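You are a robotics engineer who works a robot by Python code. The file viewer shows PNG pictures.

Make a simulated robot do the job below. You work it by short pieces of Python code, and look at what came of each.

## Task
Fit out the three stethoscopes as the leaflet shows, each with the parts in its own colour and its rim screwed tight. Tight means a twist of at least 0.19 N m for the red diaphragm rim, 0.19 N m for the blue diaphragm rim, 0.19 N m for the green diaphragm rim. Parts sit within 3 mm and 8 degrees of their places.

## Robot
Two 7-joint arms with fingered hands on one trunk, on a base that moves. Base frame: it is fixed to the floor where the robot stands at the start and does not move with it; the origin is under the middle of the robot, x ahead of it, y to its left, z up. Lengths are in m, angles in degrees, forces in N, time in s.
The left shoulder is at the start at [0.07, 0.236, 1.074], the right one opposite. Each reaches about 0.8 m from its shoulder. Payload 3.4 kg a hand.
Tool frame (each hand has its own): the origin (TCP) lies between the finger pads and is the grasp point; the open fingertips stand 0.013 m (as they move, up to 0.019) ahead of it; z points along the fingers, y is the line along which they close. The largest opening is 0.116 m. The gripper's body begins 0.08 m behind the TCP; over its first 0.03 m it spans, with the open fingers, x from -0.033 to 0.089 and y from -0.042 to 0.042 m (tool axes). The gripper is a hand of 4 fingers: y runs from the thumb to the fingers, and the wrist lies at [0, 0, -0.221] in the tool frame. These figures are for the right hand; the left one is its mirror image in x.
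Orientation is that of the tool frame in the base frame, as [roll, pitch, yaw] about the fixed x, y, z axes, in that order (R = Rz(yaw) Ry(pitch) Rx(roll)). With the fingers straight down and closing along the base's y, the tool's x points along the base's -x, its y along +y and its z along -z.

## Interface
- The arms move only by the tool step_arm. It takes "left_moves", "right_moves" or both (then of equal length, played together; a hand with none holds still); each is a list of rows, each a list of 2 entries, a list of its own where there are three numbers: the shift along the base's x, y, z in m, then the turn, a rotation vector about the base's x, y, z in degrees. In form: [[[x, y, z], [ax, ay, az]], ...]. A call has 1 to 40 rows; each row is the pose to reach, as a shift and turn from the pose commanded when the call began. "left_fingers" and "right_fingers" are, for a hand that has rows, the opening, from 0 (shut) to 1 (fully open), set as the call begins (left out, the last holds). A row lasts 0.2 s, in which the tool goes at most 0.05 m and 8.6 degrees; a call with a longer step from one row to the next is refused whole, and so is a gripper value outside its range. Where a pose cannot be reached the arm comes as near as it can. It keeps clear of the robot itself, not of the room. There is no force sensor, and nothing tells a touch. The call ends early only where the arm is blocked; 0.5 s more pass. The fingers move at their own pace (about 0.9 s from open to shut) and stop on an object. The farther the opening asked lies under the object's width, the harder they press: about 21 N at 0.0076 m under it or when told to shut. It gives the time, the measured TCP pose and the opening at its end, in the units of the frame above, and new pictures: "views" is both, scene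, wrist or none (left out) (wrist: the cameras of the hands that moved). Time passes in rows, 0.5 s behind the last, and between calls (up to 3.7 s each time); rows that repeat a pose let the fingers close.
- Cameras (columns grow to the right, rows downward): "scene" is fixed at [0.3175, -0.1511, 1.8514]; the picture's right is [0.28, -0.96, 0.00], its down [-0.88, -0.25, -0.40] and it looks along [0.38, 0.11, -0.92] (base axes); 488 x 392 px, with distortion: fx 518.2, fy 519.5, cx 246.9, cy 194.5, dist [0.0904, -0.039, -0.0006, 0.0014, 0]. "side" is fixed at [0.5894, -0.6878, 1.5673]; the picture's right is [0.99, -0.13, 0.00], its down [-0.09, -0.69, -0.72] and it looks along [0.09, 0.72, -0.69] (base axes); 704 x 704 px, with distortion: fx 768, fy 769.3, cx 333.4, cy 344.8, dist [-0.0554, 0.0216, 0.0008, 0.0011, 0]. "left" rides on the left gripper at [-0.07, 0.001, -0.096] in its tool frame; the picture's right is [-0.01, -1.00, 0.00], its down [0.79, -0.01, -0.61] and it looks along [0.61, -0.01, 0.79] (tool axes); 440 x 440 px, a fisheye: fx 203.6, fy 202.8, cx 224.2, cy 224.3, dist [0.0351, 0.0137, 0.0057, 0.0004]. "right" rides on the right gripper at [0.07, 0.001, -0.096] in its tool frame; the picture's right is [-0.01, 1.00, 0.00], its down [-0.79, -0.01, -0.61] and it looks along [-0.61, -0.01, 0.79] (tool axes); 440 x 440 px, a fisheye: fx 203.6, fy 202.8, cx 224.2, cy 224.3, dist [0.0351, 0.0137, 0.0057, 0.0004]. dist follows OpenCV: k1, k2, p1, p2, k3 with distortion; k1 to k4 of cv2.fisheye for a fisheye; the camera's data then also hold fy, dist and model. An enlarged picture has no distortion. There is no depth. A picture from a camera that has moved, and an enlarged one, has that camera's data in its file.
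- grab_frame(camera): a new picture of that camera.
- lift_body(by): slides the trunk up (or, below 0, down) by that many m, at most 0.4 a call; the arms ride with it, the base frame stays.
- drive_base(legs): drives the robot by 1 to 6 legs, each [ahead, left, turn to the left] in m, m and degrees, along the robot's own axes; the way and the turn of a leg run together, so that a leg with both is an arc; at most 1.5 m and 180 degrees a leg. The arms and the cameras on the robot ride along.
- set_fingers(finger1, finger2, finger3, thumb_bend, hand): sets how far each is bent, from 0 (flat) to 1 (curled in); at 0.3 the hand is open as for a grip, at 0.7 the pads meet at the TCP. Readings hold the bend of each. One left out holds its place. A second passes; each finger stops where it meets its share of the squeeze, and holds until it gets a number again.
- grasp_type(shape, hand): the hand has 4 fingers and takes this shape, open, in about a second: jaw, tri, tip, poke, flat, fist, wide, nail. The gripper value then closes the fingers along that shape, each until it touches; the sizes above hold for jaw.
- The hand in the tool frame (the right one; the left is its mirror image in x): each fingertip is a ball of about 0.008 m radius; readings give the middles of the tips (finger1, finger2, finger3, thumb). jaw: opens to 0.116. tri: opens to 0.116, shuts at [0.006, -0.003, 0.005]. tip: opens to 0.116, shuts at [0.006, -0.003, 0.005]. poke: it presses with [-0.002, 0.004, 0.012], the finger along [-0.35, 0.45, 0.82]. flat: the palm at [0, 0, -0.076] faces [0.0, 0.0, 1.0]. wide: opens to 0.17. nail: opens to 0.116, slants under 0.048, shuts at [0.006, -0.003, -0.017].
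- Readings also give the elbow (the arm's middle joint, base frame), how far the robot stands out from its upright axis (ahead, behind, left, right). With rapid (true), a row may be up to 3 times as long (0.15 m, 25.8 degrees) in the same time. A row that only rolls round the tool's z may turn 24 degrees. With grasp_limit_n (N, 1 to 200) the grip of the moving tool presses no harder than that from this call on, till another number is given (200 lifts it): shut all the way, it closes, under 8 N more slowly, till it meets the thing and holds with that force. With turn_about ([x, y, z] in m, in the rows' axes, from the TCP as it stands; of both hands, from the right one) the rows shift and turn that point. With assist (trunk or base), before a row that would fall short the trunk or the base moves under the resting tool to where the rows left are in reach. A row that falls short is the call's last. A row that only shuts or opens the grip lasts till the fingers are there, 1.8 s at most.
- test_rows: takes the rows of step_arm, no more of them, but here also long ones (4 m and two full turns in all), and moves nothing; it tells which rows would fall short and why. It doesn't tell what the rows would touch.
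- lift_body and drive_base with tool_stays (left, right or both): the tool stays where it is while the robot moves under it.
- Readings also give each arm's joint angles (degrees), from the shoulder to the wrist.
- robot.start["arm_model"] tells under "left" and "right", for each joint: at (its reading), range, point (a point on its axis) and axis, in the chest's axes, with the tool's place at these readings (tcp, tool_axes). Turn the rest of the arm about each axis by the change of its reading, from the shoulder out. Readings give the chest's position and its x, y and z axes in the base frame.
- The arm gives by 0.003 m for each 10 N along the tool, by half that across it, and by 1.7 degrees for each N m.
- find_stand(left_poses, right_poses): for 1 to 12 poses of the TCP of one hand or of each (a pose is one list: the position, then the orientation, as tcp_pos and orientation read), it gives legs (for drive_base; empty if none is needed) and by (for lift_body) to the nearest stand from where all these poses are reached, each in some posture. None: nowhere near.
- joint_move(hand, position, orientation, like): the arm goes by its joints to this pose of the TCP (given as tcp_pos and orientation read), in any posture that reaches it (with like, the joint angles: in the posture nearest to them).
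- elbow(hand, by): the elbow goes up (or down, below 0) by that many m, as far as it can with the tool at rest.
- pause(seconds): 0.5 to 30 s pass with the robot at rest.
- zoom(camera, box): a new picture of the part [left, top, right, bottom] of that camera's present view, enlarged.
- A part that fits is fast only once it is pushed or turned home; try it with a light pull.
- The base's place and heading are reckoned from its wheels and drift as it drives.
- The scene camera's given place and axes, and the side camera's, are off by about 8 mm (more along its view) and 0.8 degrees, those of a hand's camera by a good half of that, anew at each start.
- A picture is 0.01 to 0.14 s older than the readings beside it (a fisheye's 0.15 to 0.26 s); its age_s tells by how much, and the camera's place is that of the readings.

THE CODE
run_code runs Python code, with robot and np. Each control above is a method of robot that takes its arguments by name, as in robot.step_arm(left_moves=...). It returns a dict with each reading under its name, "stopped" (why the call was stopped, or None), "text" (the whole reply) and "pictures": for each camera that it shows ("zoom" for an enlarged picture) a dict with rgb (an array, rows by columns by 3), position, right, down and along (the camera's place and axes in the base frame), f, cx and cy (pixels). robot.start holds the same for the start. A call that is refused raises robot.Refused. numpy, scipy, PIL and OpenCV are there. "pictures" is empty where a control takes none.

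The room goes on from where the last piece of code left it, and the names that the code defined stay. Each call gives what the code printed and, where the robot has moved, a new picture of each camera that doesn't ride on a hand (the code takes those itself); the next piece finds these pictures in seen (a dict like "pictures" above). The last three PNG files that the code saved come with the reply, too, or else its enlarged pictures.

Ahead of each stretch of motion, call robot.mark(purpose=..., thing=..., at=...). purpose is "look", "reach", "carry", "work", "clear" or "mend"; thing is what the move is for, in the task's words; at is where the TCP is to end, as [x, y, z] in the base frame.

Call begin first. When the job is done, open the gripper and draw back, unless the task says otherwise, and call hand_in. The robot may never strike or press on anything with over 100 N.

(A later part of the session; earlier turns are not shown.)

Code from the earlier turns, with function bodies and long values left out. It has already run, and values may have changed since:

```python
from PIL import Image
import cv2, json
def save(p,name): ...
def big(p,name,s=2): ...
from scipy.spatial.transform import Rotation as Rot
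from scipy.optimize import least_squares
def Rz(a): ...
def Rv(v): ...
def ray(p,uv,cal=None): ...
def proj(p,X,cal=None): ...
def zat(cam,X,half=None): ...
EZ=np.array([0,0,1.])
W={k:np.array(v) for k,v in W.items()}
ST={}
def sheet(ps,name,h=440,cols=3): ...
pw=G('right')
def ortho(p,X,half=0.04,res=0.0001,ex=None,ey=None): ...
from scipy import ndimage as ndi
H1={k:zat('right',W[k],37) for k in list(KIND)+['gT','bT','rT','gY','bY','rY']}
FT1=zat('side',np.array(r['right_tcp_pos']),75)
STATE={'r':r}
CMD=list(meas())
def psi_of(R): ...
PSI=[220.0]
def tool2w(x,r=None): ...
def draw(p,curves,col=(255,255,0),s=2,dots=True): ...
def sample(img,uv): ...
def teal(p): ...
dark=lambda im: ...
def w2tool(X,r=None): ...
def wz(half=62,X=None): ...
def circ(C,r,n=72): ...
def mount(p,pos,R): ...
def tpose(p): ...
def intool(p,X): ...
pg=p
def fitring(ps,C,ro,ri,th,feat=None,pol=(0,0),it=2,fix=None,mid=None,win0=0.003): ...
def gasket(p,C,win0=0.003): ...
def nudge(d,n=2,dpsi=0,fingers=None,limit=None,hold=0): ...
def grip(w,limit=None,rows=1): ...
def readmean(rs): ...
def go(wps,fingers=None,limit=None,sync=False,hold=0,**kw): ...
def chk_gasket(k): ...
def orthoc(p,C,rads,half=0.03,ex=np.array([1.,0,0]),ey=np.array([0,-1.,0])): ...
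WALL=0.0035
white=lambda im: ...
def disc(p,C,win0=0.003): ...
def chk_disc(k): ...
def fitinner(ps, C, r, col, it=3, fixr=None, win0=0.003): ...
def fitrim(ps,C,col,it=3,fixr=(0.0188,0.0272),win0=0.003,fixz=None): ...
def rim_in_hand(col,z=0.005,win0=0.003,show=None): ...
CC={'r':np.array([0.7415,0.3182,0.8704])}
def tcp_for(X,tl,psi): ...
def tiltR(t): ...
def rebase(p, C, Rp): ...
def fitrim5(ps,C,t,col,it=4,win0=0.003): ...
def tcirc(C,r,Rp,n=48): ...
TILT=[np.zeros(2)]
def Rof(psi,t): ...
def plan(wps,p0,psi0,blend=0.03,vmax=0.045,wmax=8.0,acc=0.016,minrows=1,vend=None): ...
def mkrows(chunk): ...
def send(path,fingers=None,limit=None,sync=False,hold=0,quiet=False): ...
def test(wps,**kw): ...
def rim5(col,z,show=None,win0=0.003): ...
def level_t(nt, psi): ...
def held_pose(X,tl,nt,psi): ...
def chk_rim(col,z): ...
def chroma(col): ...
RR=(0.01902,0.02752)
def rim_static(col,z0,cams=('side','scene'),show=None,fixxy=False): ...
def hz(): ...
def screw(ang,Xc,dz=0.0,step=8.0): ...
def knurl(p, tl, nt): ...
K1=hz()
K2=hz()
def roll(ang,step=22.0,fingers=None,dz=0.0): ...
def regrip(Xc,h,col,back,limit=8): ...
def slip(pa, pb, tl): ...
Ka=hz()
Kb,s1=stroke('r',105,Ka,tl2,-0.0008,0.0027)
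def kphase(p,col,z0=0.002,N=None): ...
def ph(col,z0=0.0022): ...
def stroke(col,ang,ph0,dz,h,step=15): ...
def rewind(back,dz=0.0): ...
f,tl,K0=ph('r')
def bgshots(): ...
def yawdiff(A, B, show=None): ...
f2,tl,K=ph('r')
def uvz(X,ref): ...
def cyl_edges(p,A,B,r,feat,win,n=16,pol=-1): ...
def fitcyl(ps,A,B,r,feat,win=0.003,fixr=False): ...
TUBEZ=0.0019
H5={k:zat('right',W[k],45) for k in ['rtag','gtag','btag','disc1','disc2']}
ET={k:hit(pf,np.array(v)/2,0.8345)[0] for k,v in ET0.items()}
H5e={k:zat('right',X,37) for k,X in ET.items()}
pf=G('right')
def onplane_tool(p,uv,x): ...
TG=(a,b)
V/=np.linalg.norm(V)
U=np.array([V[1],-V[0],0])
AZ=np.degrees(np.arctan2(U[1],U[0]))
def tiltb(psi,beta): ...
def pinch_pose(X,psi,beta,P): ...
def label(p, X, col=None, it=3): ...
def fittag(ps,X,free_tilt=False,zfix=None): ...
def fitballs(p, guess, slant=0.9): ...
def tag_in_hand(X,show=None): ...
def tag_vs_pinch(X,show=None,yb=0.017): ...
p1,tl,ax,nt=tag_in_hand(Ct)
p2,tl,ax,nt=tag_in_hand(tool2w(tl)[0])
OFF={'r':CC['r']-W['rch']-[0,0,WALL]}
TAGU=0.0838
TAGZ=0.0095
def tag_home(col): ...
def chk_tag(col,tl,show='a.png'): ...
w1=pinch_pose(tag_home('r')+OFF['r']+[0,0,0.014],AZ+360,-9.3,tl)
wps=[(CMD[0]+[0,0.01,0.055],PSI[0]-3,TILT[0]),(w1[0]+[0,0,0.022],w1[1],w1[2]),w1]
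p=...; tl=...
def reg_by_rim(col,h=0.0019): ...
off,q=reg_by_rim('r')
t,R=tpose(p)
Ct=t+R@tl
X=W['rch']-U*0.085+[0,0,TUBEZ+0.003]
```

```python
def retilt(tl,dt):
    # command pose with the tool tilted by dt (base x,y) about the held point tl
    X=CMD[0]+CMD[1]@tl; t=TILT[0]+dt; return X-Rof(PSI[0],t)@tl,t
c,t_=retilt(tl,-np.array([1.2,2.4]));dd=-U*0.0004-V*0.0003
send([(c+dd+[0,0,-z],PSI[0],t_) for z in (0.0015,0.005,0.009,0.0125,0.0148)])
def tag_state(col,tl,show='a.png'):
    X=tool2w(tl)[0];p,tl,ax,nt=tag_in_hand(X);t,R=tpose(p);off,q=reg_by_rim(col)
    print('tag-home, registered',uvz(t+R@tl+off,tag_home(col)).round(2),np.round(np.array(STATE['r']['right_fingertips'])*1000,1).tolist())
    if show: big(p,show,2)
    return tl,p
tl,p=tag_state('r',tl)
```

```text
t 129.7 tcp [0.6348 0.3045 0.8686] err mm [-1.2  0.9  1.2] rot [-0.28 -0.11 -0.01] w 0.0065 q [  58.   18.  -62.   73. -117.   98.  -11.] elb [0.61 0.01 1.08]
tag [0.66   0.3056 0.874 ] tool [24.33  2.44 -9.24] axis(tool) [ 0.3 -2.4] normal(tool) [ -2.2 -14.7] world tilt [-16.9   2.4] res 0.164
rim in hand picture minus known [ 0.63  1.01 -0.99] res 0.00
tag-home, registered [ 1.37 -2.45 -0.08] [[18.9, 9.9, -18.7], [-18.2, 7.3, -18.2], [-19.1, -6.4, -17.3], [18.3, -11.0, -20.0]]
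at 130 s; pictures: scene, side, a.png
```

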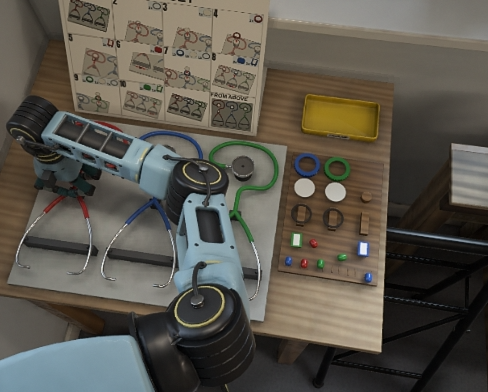

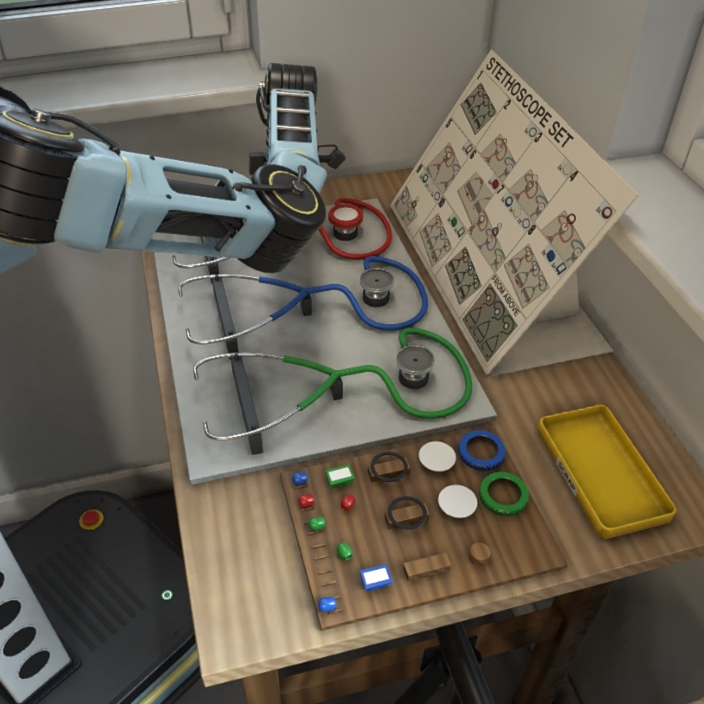

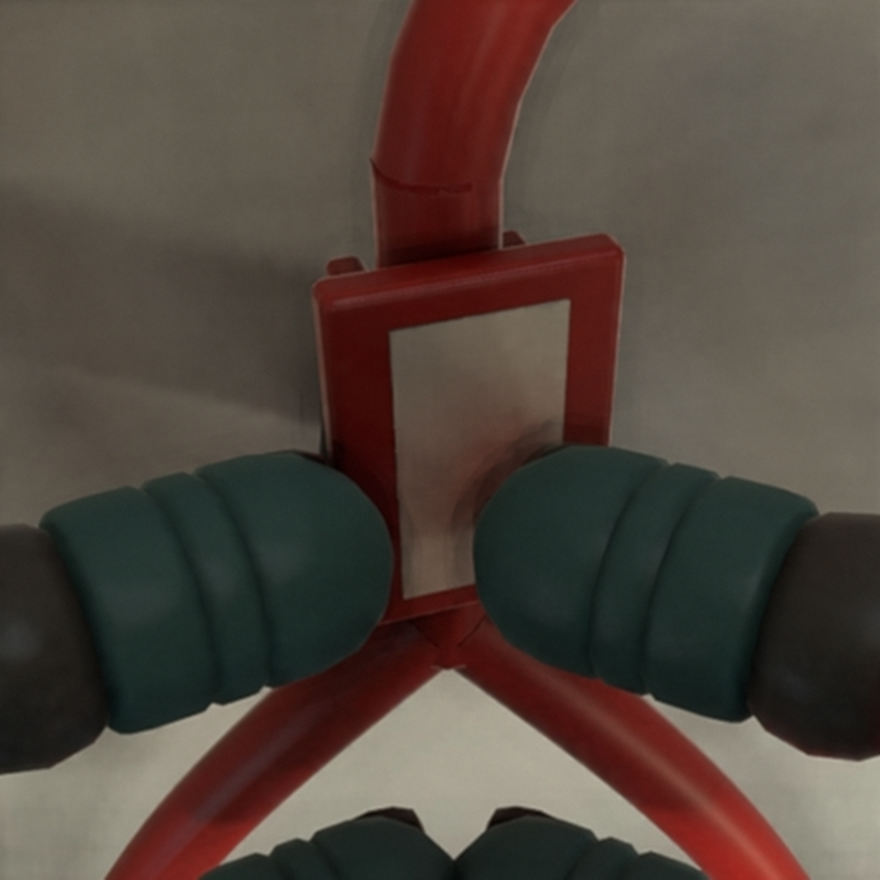

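```python
def fittag6(ps,C,ang,tt,it=4,plate=False):
    # label edges searched round the present 6-dof guess
    x=np.r_[C,np.radians([ang,tt[0],tt[1]])*0.02]
    Rx=lambda x:Rot.from_rotvec(np.r_[x[4:6]/0.02,0]).as_matrix()@Rz(np.degrees(x[3]/0.02))
    sides=[(0,1,0.012,0.0065),(1,1,0.0065,0.012),(0,-1,0.012,0.0065),(1,-1,0.0065,0.012)]
    for i in range(it):
        R=Rx(x);win=[0.002,0.0012,0.0006,0.0004][min(i,3)];E=[]
        for p in ps:
            g=p['rgb'].astype(float).min(2);tm=ndi.binary_dilation(teal(p)>3,iterations=4).astype(float)
            for ax,sg,hn,hd in sides:
                ss=np.linspace(-0.92,0.92,40)*hd;rs=np.arange(hn-win,hn+win,0.00002)
                uv=proj(p,(x[:3]+ss[:,None,None]*R[:,1-ax]+sg*rs[None,:,None]*R[:,ax]).reshape(-1,3)).reshape(40,-1,2)
                gg=-ndi.gaussian_filter1d(sample(g,uv),5,axis=1,order=1,mode='nearest');j=gg.argmax(1);e=uv[np.arange(40),j]
                ok=(gg.max(1)>0.3)&(sample(tm,e)<0.1)&(j>1)&(j<len(rs)-2)
                if ok.sum()>2: E.append((ray(p,e[ok]),ax,sg,hn))
        x0=x.copy()
        def f(x):
            R=Rx(x);rs=[]
            for (o,d),ax,sg,hn in E:
                o=(o-x[:3])@R;d=d@R;q=o+d*(-o[2]/d[:,2])[:,None];rs.append(sg*q[:,ax]-hn)
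            r_=np.concatenate(rs)*1000;k=0.3 if i<2 else 0.08;return np.r_[np.sign(r_)*k*np.sqrt(np.log1p((r_/k)**2)),(x-x0)*20]
        s=least_squares(f,x,x_scale=0.001);x=s.x
    return x[:3],np.degrees(x[3]/0.02),np.degrees(x[4:6]/0.02),np.median(np.abs(s.fun)),Rx(x)
def rect(C,R,a,b,z=0,n=12):
    s=np.linspace(-1,1,n);P_=np.r_[np.c_[s*a,0*s+b],np.c_[s*a,0*s-b],np.c_[0*s+a,s*b],np.c_[0*s-a,s*b]];return C+np.c_[P_,np.full(len(P_),z)]@R.T
t,R=tpose(p);off,q=reg_by_rim('r')
C6,a6,t6,e,R6=fittag6([p],t+R@tl,AZ,17*U[:2]);print(uvz(C6+off,tag_home('r')),a6-AZ,'roll,pitch',t6@U[:2],t6@V[:2],e,'tool',intool(p,C6)*1000)
Image.fromarray(draw(p,[rect(C6,R6,0.012,0.0065),rect(C6,R6,0.015,0.011,-0.0002),rect(C6,R6,0.015,0.011,-0.0032)])).save('a.png')
save(zat('scene',tag_home('r'),22),'b.png')
```

```text
rim in hand picture minus known [ 0.64  1.01 -1.  ] res 0.00
[ 2.7698 -2.6778  1.9745] 0.040203663771929854 roll,pitch 17.932334803464823 -0.4999574529047108 0.00284861364124952 tool [ 25.4765   2.7209 -11.4293]
at 130 s; pictures: a.png, b.png
```

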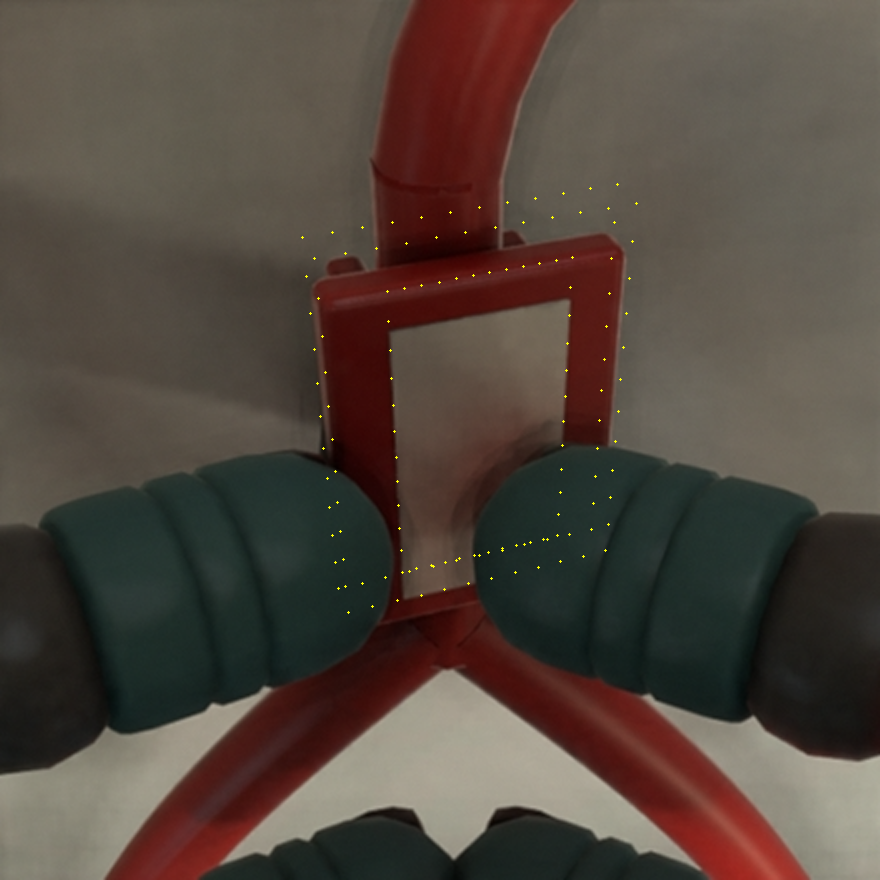

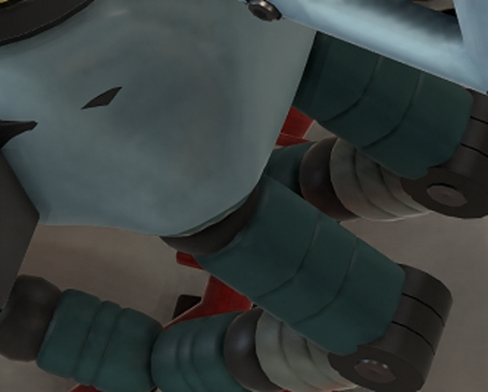

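```python
C6,a6,t6,e,R6=fittag6([p],C6-U*0.0028,a6,t6);print(uvz(C6+off,tag_home('r')),a6-AZ,'roll,pitch',t6@U[:2],t6@V[:2],e,'tool',intool(p,C6)*1000)
Bc=fitballs(p,[[0.019,0.010,-0.019],[0.019,-0.011,-0.019]]);print(Bc*1000,[uvz(t+R@b+off,W['rch']-U*TAGU+EZ*TUBEZ) for b in Bc])
ax=W['rch']+EZ*TUBEZ-off
Image.fromarray(draw(p,[rect(C6,R6,0.012,0.0065),rect(C6,R6,0.015,0.011,-0.0002),rect(C6,R6,0.015,0.011,-0.0032),rect(C6,R6,0.011,0.0078,-0.0137),np.array([ax-U*s+V*v for s in np.linspace(0.065,0.075,6) for v in (-0.00433,0.00433)])])).save('a.png')
a=zat('side',W['btag'],22);Cb,ab,tb,e,Rb=fittag6([a,zat('scene',W['btag'],16)],W['btag'],7.3,[0,0]);print(Cb,ab,tb,e)
Image.fromarray(draw(a,[rect(Cb,Rb,0.012,0.0065),rect(Cb,Rb,0.015,0.011,-0.0002),rect(Cb,Rb,0.015,0.011,-0.0032),rect(Cb,Rb,0.011,0.0078,-0.0137)],s=1.5)).save('b.png')
```

```text
[-0.4088 -2.6775  1.6427] -0.03939766843547332 roll,pitch 17.288307985674543 -0.311580983021862 0.01672062343552361 tool [ 22.3606   2.7063 -10.719 ]
[[ 19.       9.8164 -19.0772]
 [ 19.     -11.3538 -19.8147]] [array([-2.7322, -9.5439, 18.14  ]), array([-2.6771, 11.6386, 18.2769])]
Traceback (most recent call last):
  File "code78", line 6, in <module>
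    a=zat('side',W['btag'],22);Cb,ab,tb,e,Rb=fittag6([a,zat('scene',W['btag'],16)],W['btag'],7.3,[0,0]);print(Cb,ab,tb,e)
                                             ~~~~~~~^^^^^^^^^^^^^^^^^^^^^^^^^^^^^^^^^^^^^^^^^^^^^^^^^^^
  File "code77", line 23, in fittag6
    s=least_squares(f,x,x_scale=0.001);x=s.x
  File "code77", line 22, in f
    r_=np.concatenate(rs)*1000;k=0.3 if i<2 else 0.08;return np.r_[np.sign(r_)*k*np.sqrt(np.log1p((r_/k)**2)),(x-x0)*20]
       ~~~~~~~~~~~~~~^^^^
ValueError: need at least one array to concatenate
at 130 s; pictures: a.png
```

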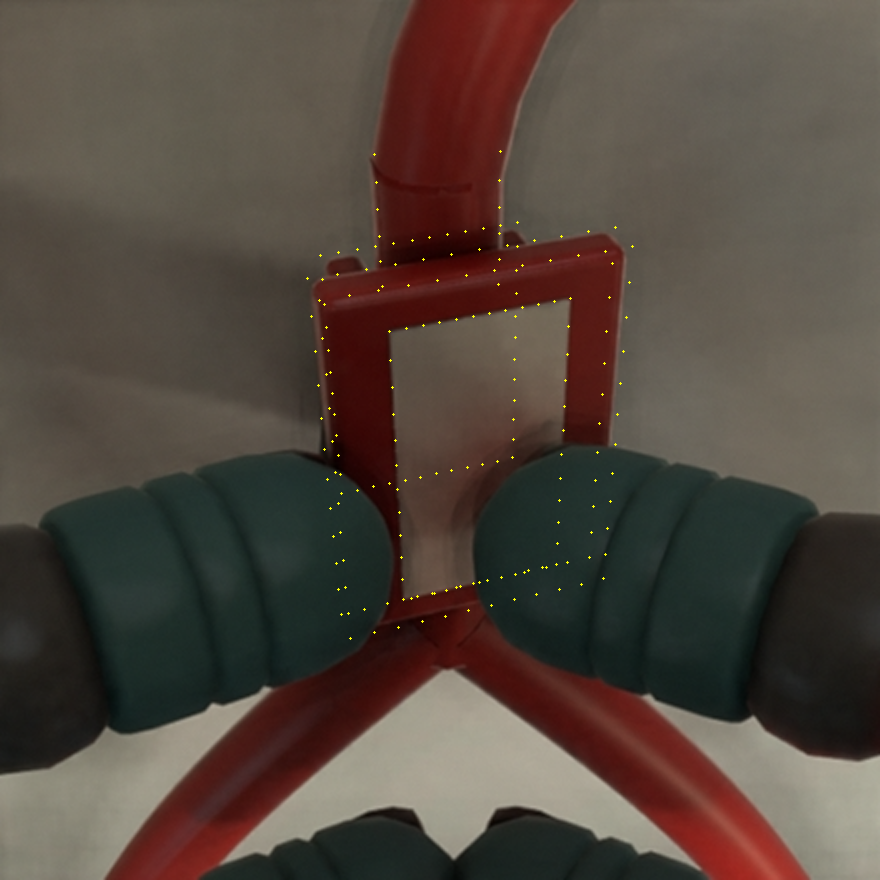

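```python
Cb,ab,_,e=fittag([TG[1],ST['btag','scene']],W['btag']);Rb=Rz(ab);print(Cb,ab)
def elev(p,C,ex,half=0.018):
    im,_=ortho(p,C,half,0.00005,ex,-EZ);im=im.copy();c=(len(im)-1)/2
    for k in range(-15,16):
        cv2.line(im,(0,int(c+k*20)),(12 if k%5 else 30,int(c+k*20)),(255,255,0),1);cv2.line(im,(int(c+k*20),0),(int(c+k*20),12 if k%5 else 30),(255,255,0),1)
    return im
Cr_,ar,_,e=fittag([TG[0],ST['rtag','scene']],W['rtag']);Rr_=Rz(ar)
sheet([elev(TG[1],Cb-Rb[:,1]*0.0107,Rb[:,0]),elev(TG[1],Cb-Rb[:,1]*0.0075,Rb[:,0]),elev(TG[0],Cr_-Rr_[:,0]*0.0145,-Rr_[:,1]),elev(TG[0],Cr_-Rr_[:,0]*0.0105,-Rr_[:,1])],'a.png',720,2)
```

```text
[ 0.684  -0.2979  0.8419] 7.314034151555298
at 130 s; pictures: a.png
```

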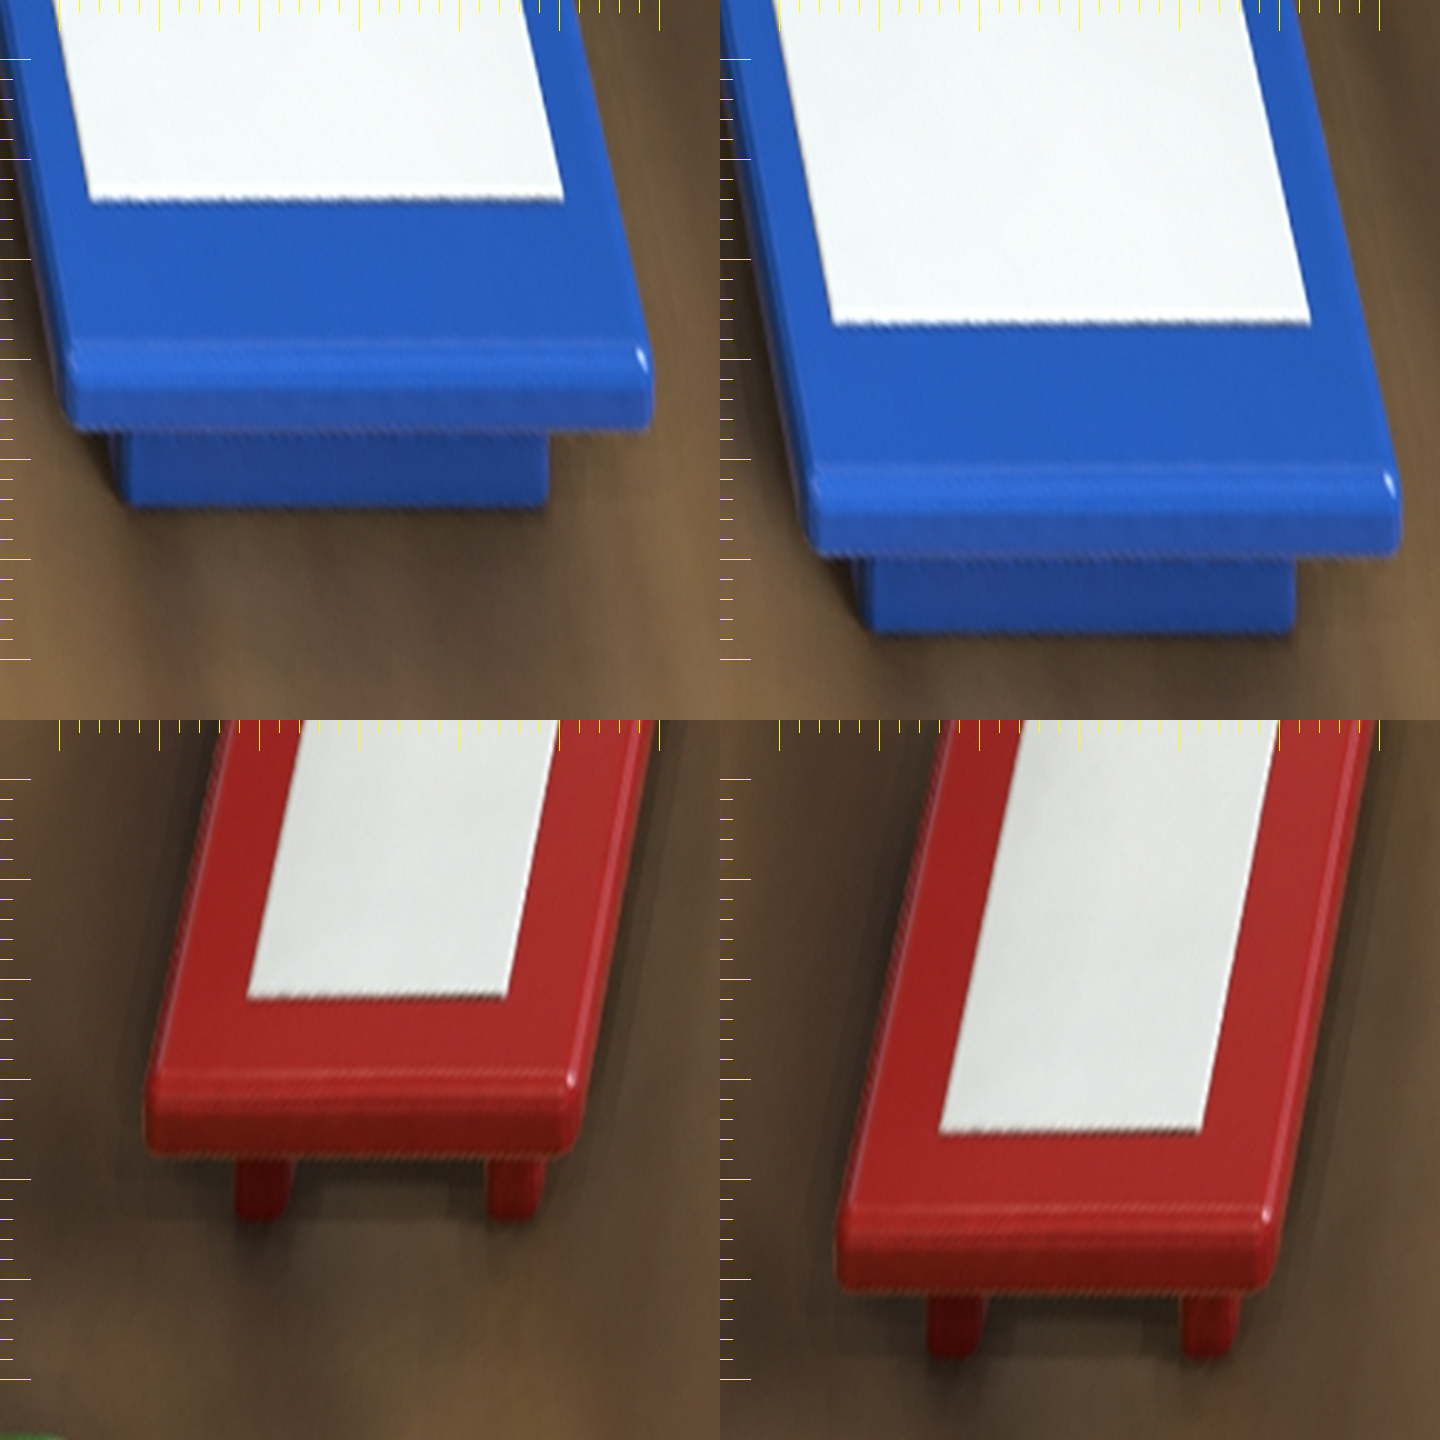

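```python
def setR(R):
    # split a tool rotation into (psi, tilt) near the present psi
    z=-R[:,2];a=np.cross(EZ,z);t=np.degrees(a[:2]/max(np.linalg.norm(a),1e-9)*np.arctan2(np.linalg.norm(a),z[2]))
    ps=psi_of(tiltR(t).T@R);return ps+360*round((PSI[0]-ps)/360),t
def turn_about(X,vec,n,shift=(0,0,0)):
    path=[]
    for i in range(1,n+1):
        Q=Rv(np.array(vec)*i/n);ps,t=setR(Q@CMD[1]);path.append((X+Q@(CMD[0]-X)+np.array(shift)*i/n,ps,t))
    return path
axt=intool(p,W['rch']-U*TAGU+EZ*TUBEZ-off);print(axt*1000)
Xa=CMD[0]+CMD[1]@axt+[0,0,0.001]
pth=turn_about(Xa,-17*U,5)
print(robot.test_rows(right_moves=mkrows(pth))['text'][:60])
robot.mark(purpose='mend',thing='red name tag, rolled on the tube',at=pth[-1][0].tolist())
send(pth)
def tag_state(col,guess=None,roll=0,show='a.png'):
    off,q=reg_by_rim(col);H=tag_home(col);X=H-off+(0 if guess is None else guess);p=zat('right',X,62)
    C6,a6,t6,e,R6=fittag6([p],X,AZ,roll*U[:2])
    print('tag-home',uvz(C6+off,H).round(2),'yaw %.1f roll %.1f pitch %.1f res %.3f'%(a6-AZ,t6@U[:2],t6@V[:2],e),np.round(np.array(STATE['r']['right_fingertips'])*1000,1).tolist())
    if show: Image.fromarray(draw(p,[rect(C6,R6,0.012,0.0065)])).save(show)
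    return p,C6,R6,off
p,C6,R6,off=tag_state('r',EZ*0.0015)
```

```text
[23.8694 -0.2292 -1.6708]
every row is in reach
right fingertips at the last pose, as 
t 131.5 tcp [0.6337 0.3047 0.8672] err mm [-2.3  1.  -0.3] rot [-0.36 -0.17 -0.13] w 0.0053 q [  66.    3.  -69.   47. -119.  107.  -15.] elb [0.58 0.08 1.11]
rim in hand picture minus known [0.93 0.24 0.59] res 0.00
tag-home [-0.1  -0.09  1.67] yaw 0.2 roll 0.3 pitch -0.5 res 0.019 [[18.8, 7.3, -19.9], [-19.7, 5.8, -18.3], [-19.1, -6.4, -17.3], [19.2, -11.1, -19.9]]
at 131 s; pictures: scene, side, a.png
```

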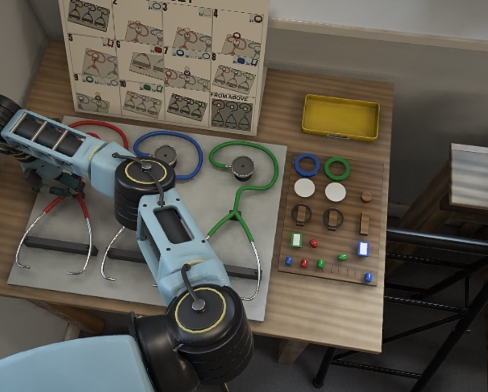

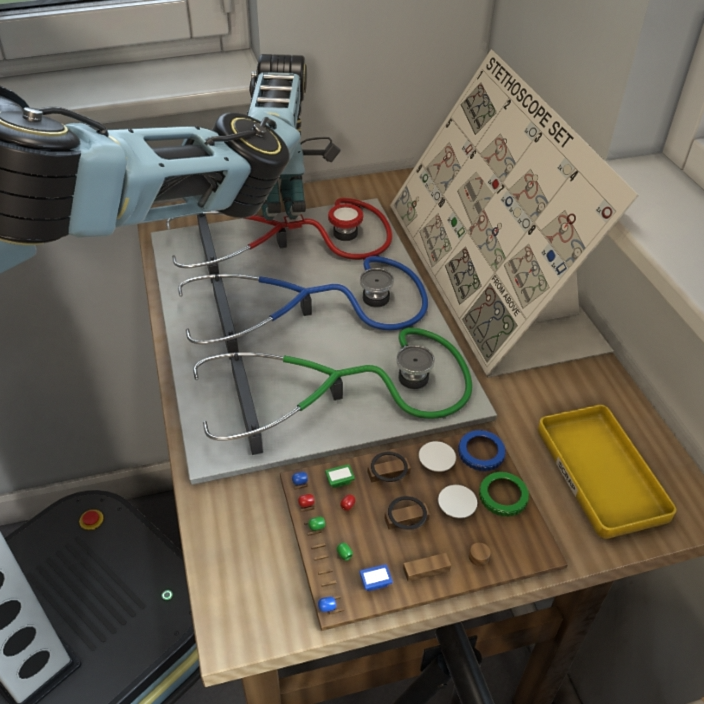

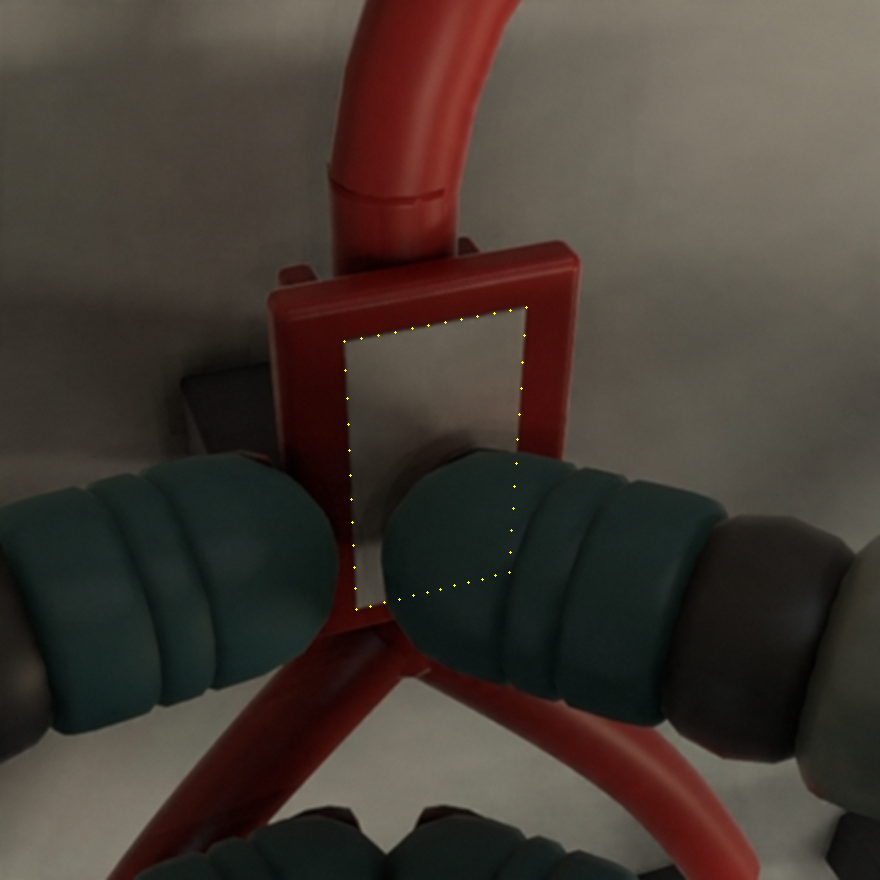

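```python
import inspect
robot.mark(purpose="work",thing="red name tag",at=[float(v) for v in CMD[0]+[0,0,-0.0035]])
nudge([0,0,-0.0025],2,limit=5)
_=tag_state('r',EZ*0.001)
```

```text
t 132.3 tcp [0.6354 0.3063 0.8664] err mm [-0.6  2.6  1.4] rot [-0.24 -0.36 -0.05] w 0.0051 q [  66.    3.  -70.   47. -119.  106.  -15.] elb [0.58 0.08 1.11]
rim in hand picture minus known [ 1.08  0.5  -0.11] res 0.00
tag-home [-0.05  0.12  2.06] yaw 0.0 roll 0.4 pitch -0.4 res 0.019 [[18.8, 7.3, -19.9], [-19.7, 5.8, -18.3], [-19.1, -6.4, -17.3], [19.3, -10.4, -19.5]]
at 132 s; pictures: scene, side, a.png
```

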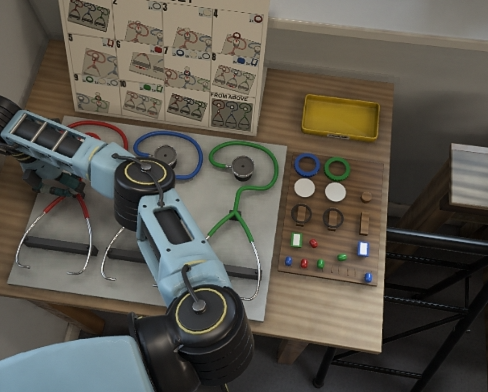

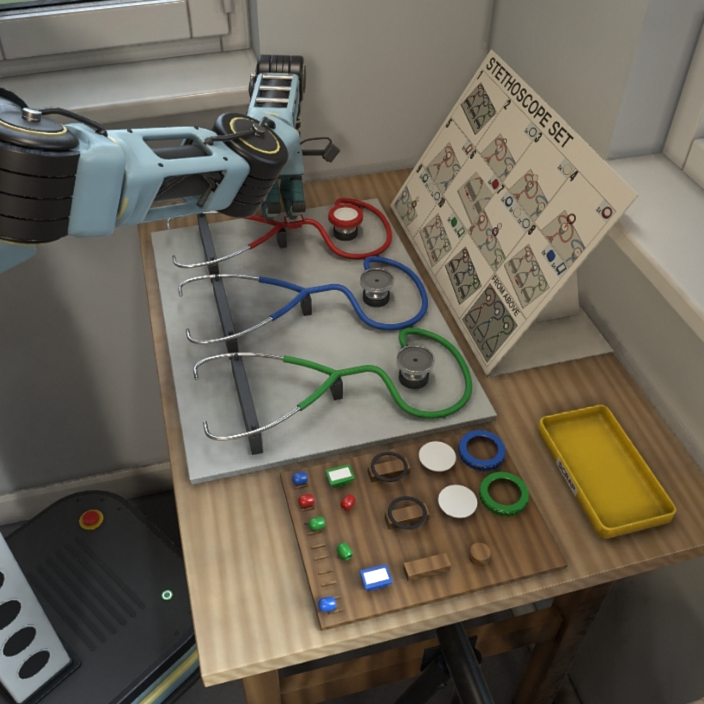

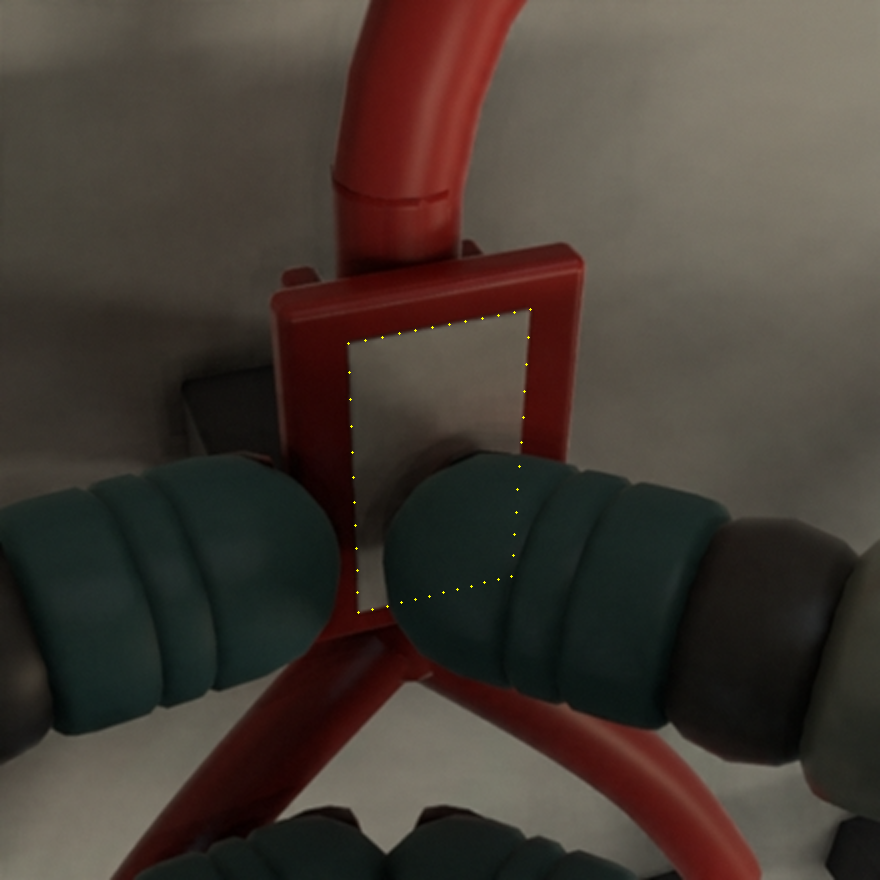

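```python
p=zat('side',tag_home('r'),30)
Image.fromarray(p['rgb']).save('b.png')
```

```text
at 132 s; pictures: b.png
```

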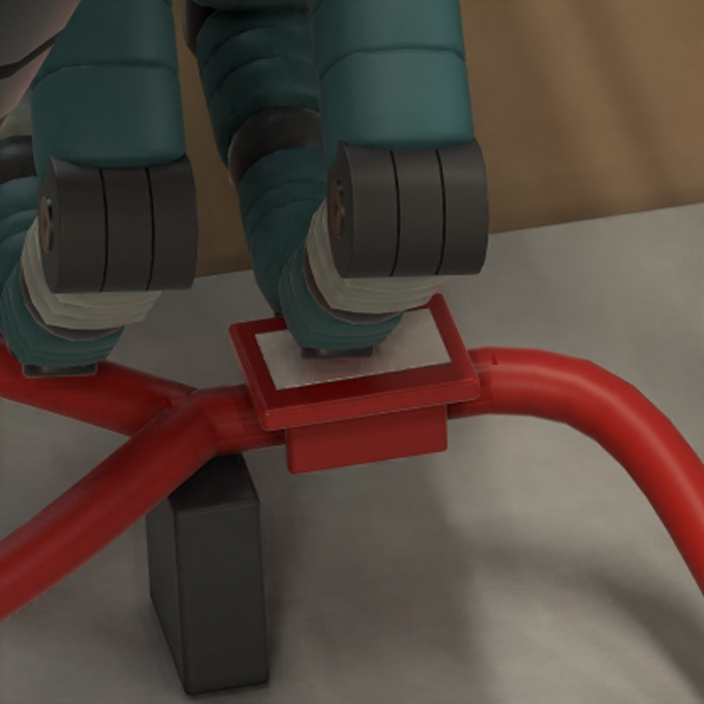

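```python
pb=zat('side',tag_home('r'),30)
nudge([0,0,-0.003],2,limit=5)
_=tag_state('r',EZ*0.001)
pa=zat('side',tag_home('r'),30)
sheet([pb,pa],'b.png',700,2)
```

```text
t 133.1 tcp [0.6341 0.3052 0.8655] err mm [-1.9  1.5  3.5] rot [-0.31 -0.67 -0.04] w 0.0061 q [  66.    2.  -70.   47. -119.  106.  -15.] elb [0.58 0.08 1.11]
rim in hand picture minus known [0.71 0.41 0.33] res 0.00
tag-home [-0.14  0.11  1.56] yaw 0.0 roll 0.4 pitch -0.5 res 0.017 [[20.0, 8.7, -20.7], [-19.7, 5.8, -18.3], [-19.1, -6.4, -17.3], [19.3, -10.4, -19.5]]
at 133 s; pictures: scene, side, a.png, b.png
```

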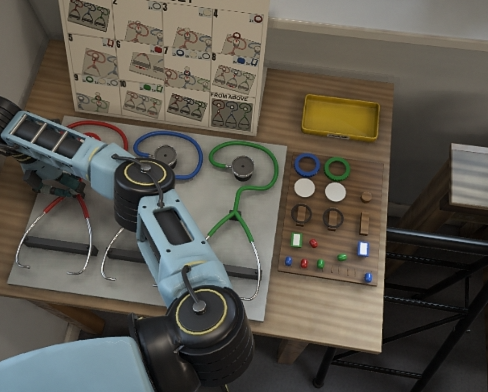

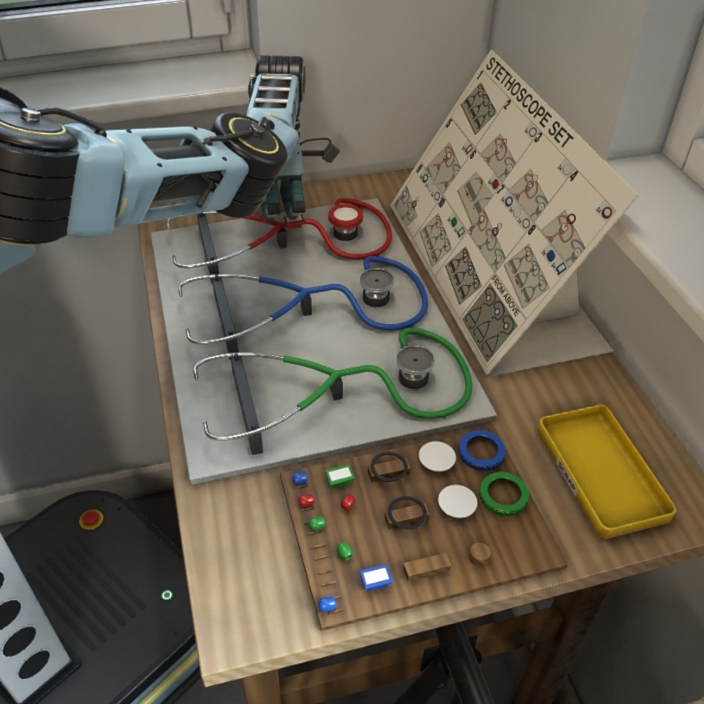

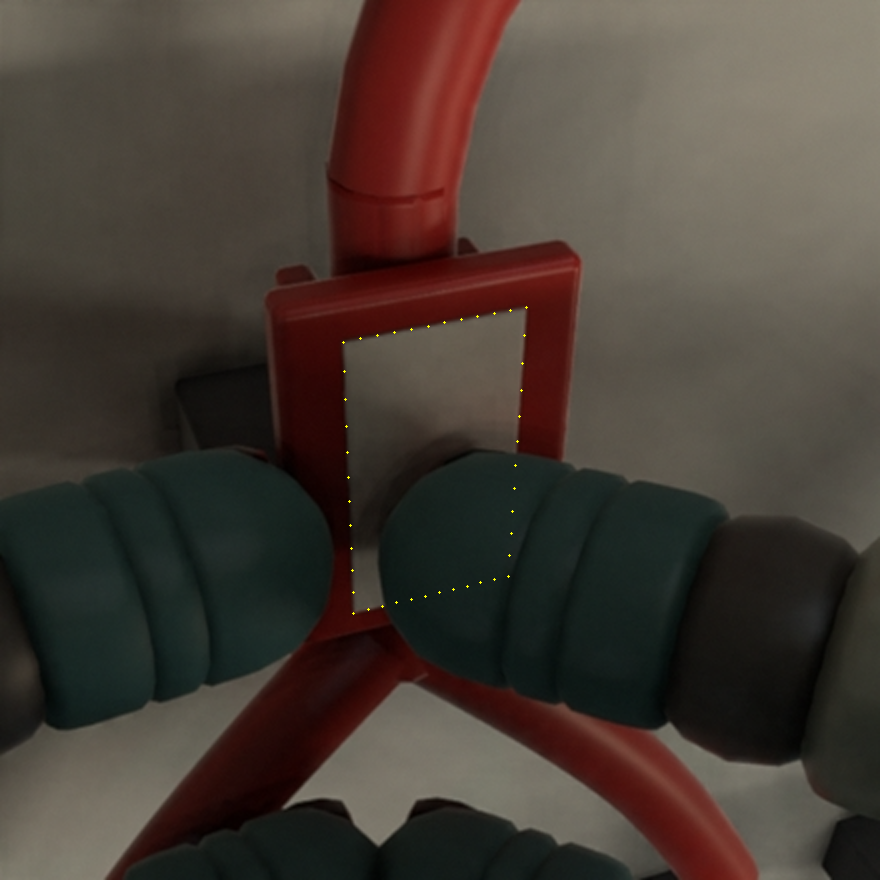

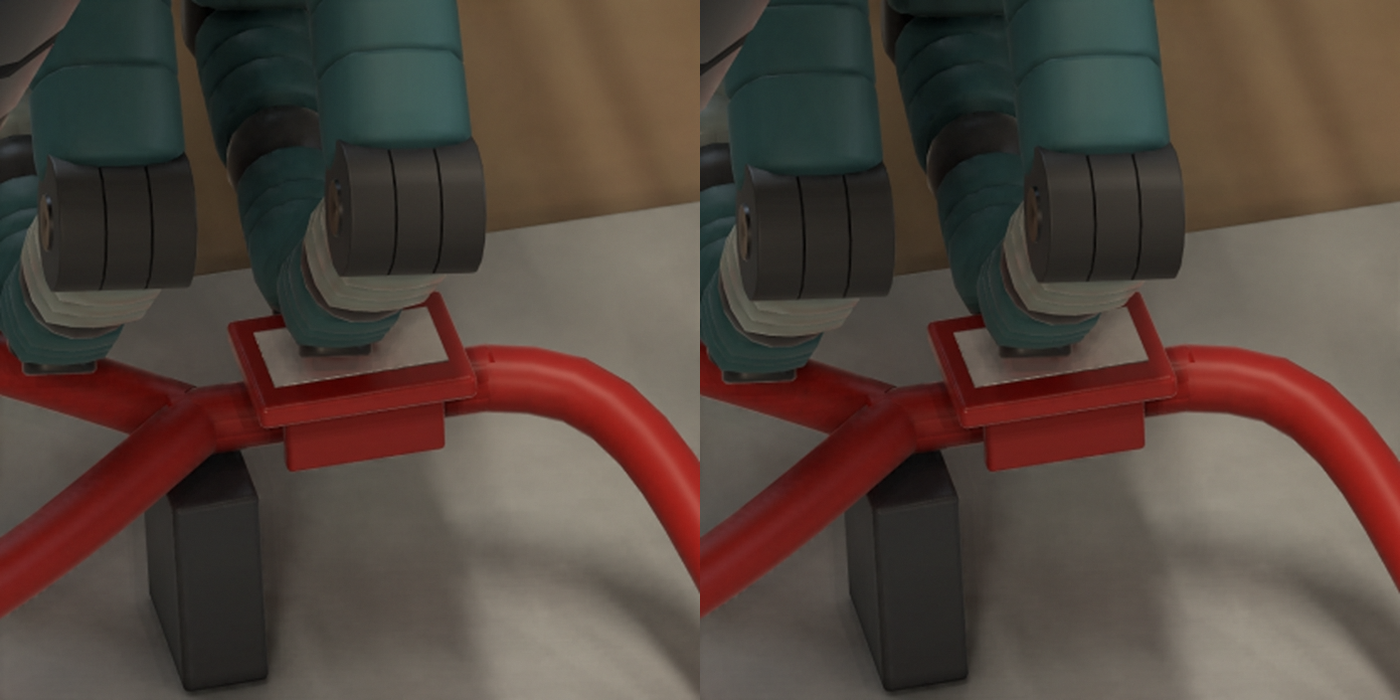

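```python
robot.mark(purpose="work",thing="red name tag",at=[float(v) for v in CMD[0]+[0,0,0.009]])
nudge([0,0,0.009],3,limit=5)
_=tag_state('r',EZ*0.0016)
pc=zat('side',tag_home('r'),30)
sheet([pa,pc],'b.png',700,2)
```

```text
t 134.1 tcp [0.6351 0.3034 0.8694] err mm [-0.9 -0.3 -1.6] rot [-0.46 -0.18 -0.02] w 0.0052 q [  66.    4.  -69.   49. -119.  107.  -14.] elb [0.58 0.08 1.11]
rim in hand picture minus known [ 0.49 -0.02  1.19] res 0.00
tag-home [-0.12  0.28  1.92] yaw -0.0 roll 0.3 pitch -0.3 res 0.018 [[18.9, 8.2, -19.9], [-19.7, 5.8, -18.3], [-19.1, -6.4, -17.3], [18.4, -13.0, -18.3]]
at 134 s; pictures: scene, side, a.png, b.png
```

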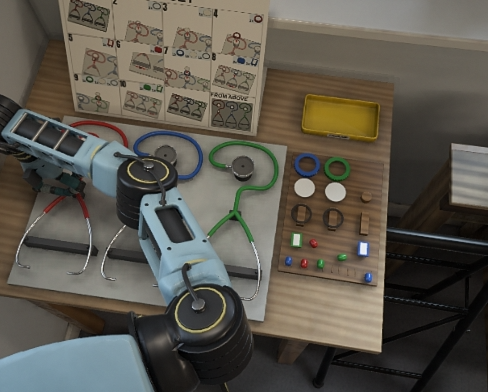

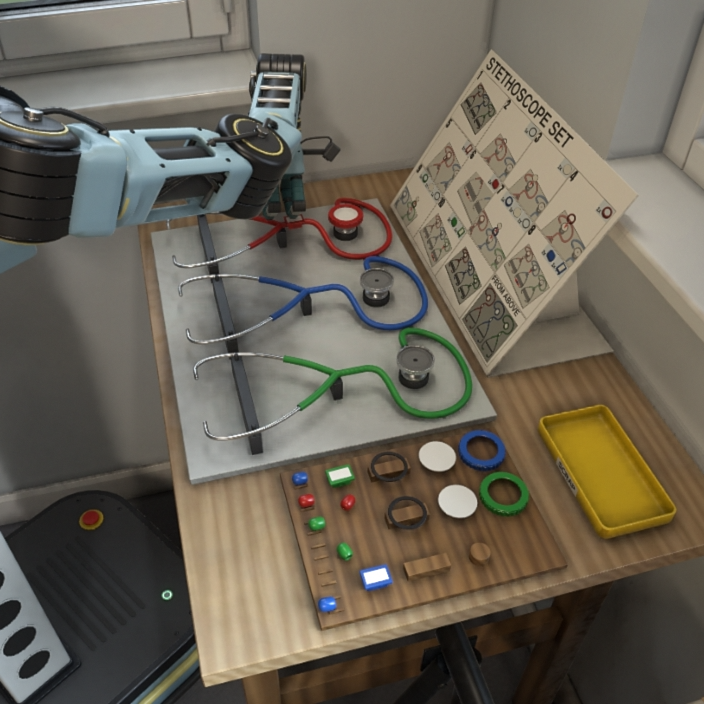

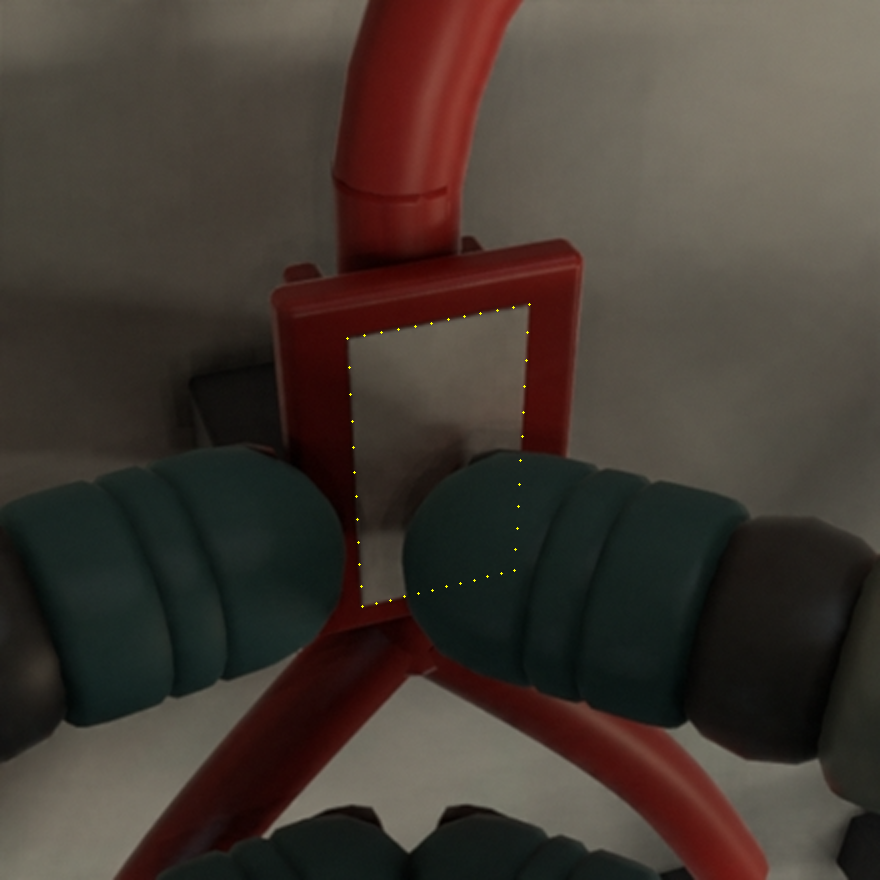

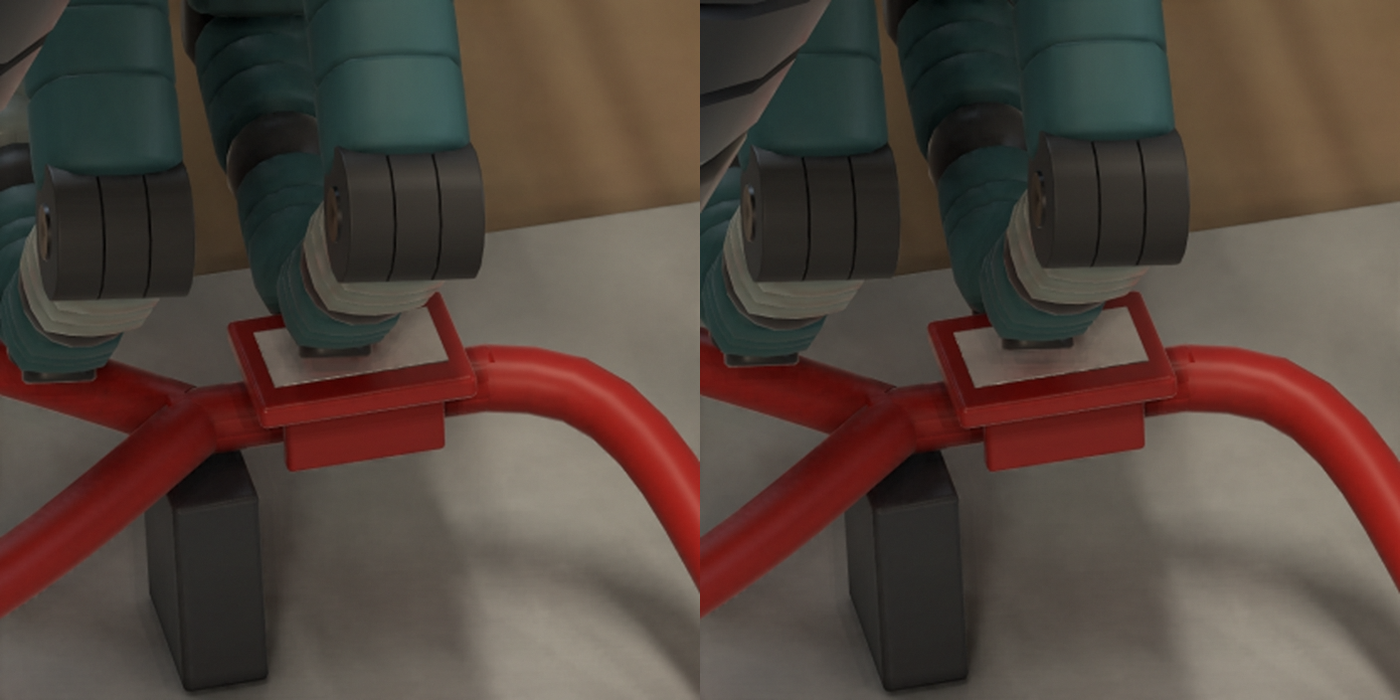

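```python
print(list(H1.keys()),list(H5.keys()),list(H5e.keys()))
sheet([K0,K1,K2,Ka,Kb,K,pf,p1,p2,pw,FT1,pg],'a.png',440,4)
zs=[zat('side',ET[k],18) for k in ['b1','r1','g1','r2','g2','b2']]
sheet(zs,'b.png',600,3)
```

```text
['gch', 'bch', 'rch', 'disc1', 'disc2', 'disc3', 'btag', 'rtag', 'gtag', 'gT', 'bT', 'rT', 'gY', 'bY', 'rY'] ['rtag', 'gtag', 'btag', 'disc1', 'disc2'] ['b1', 'r1', 'g1', 'r2', 'g2', 'b2']
at 134 s; pictures: a.png, b.png
```

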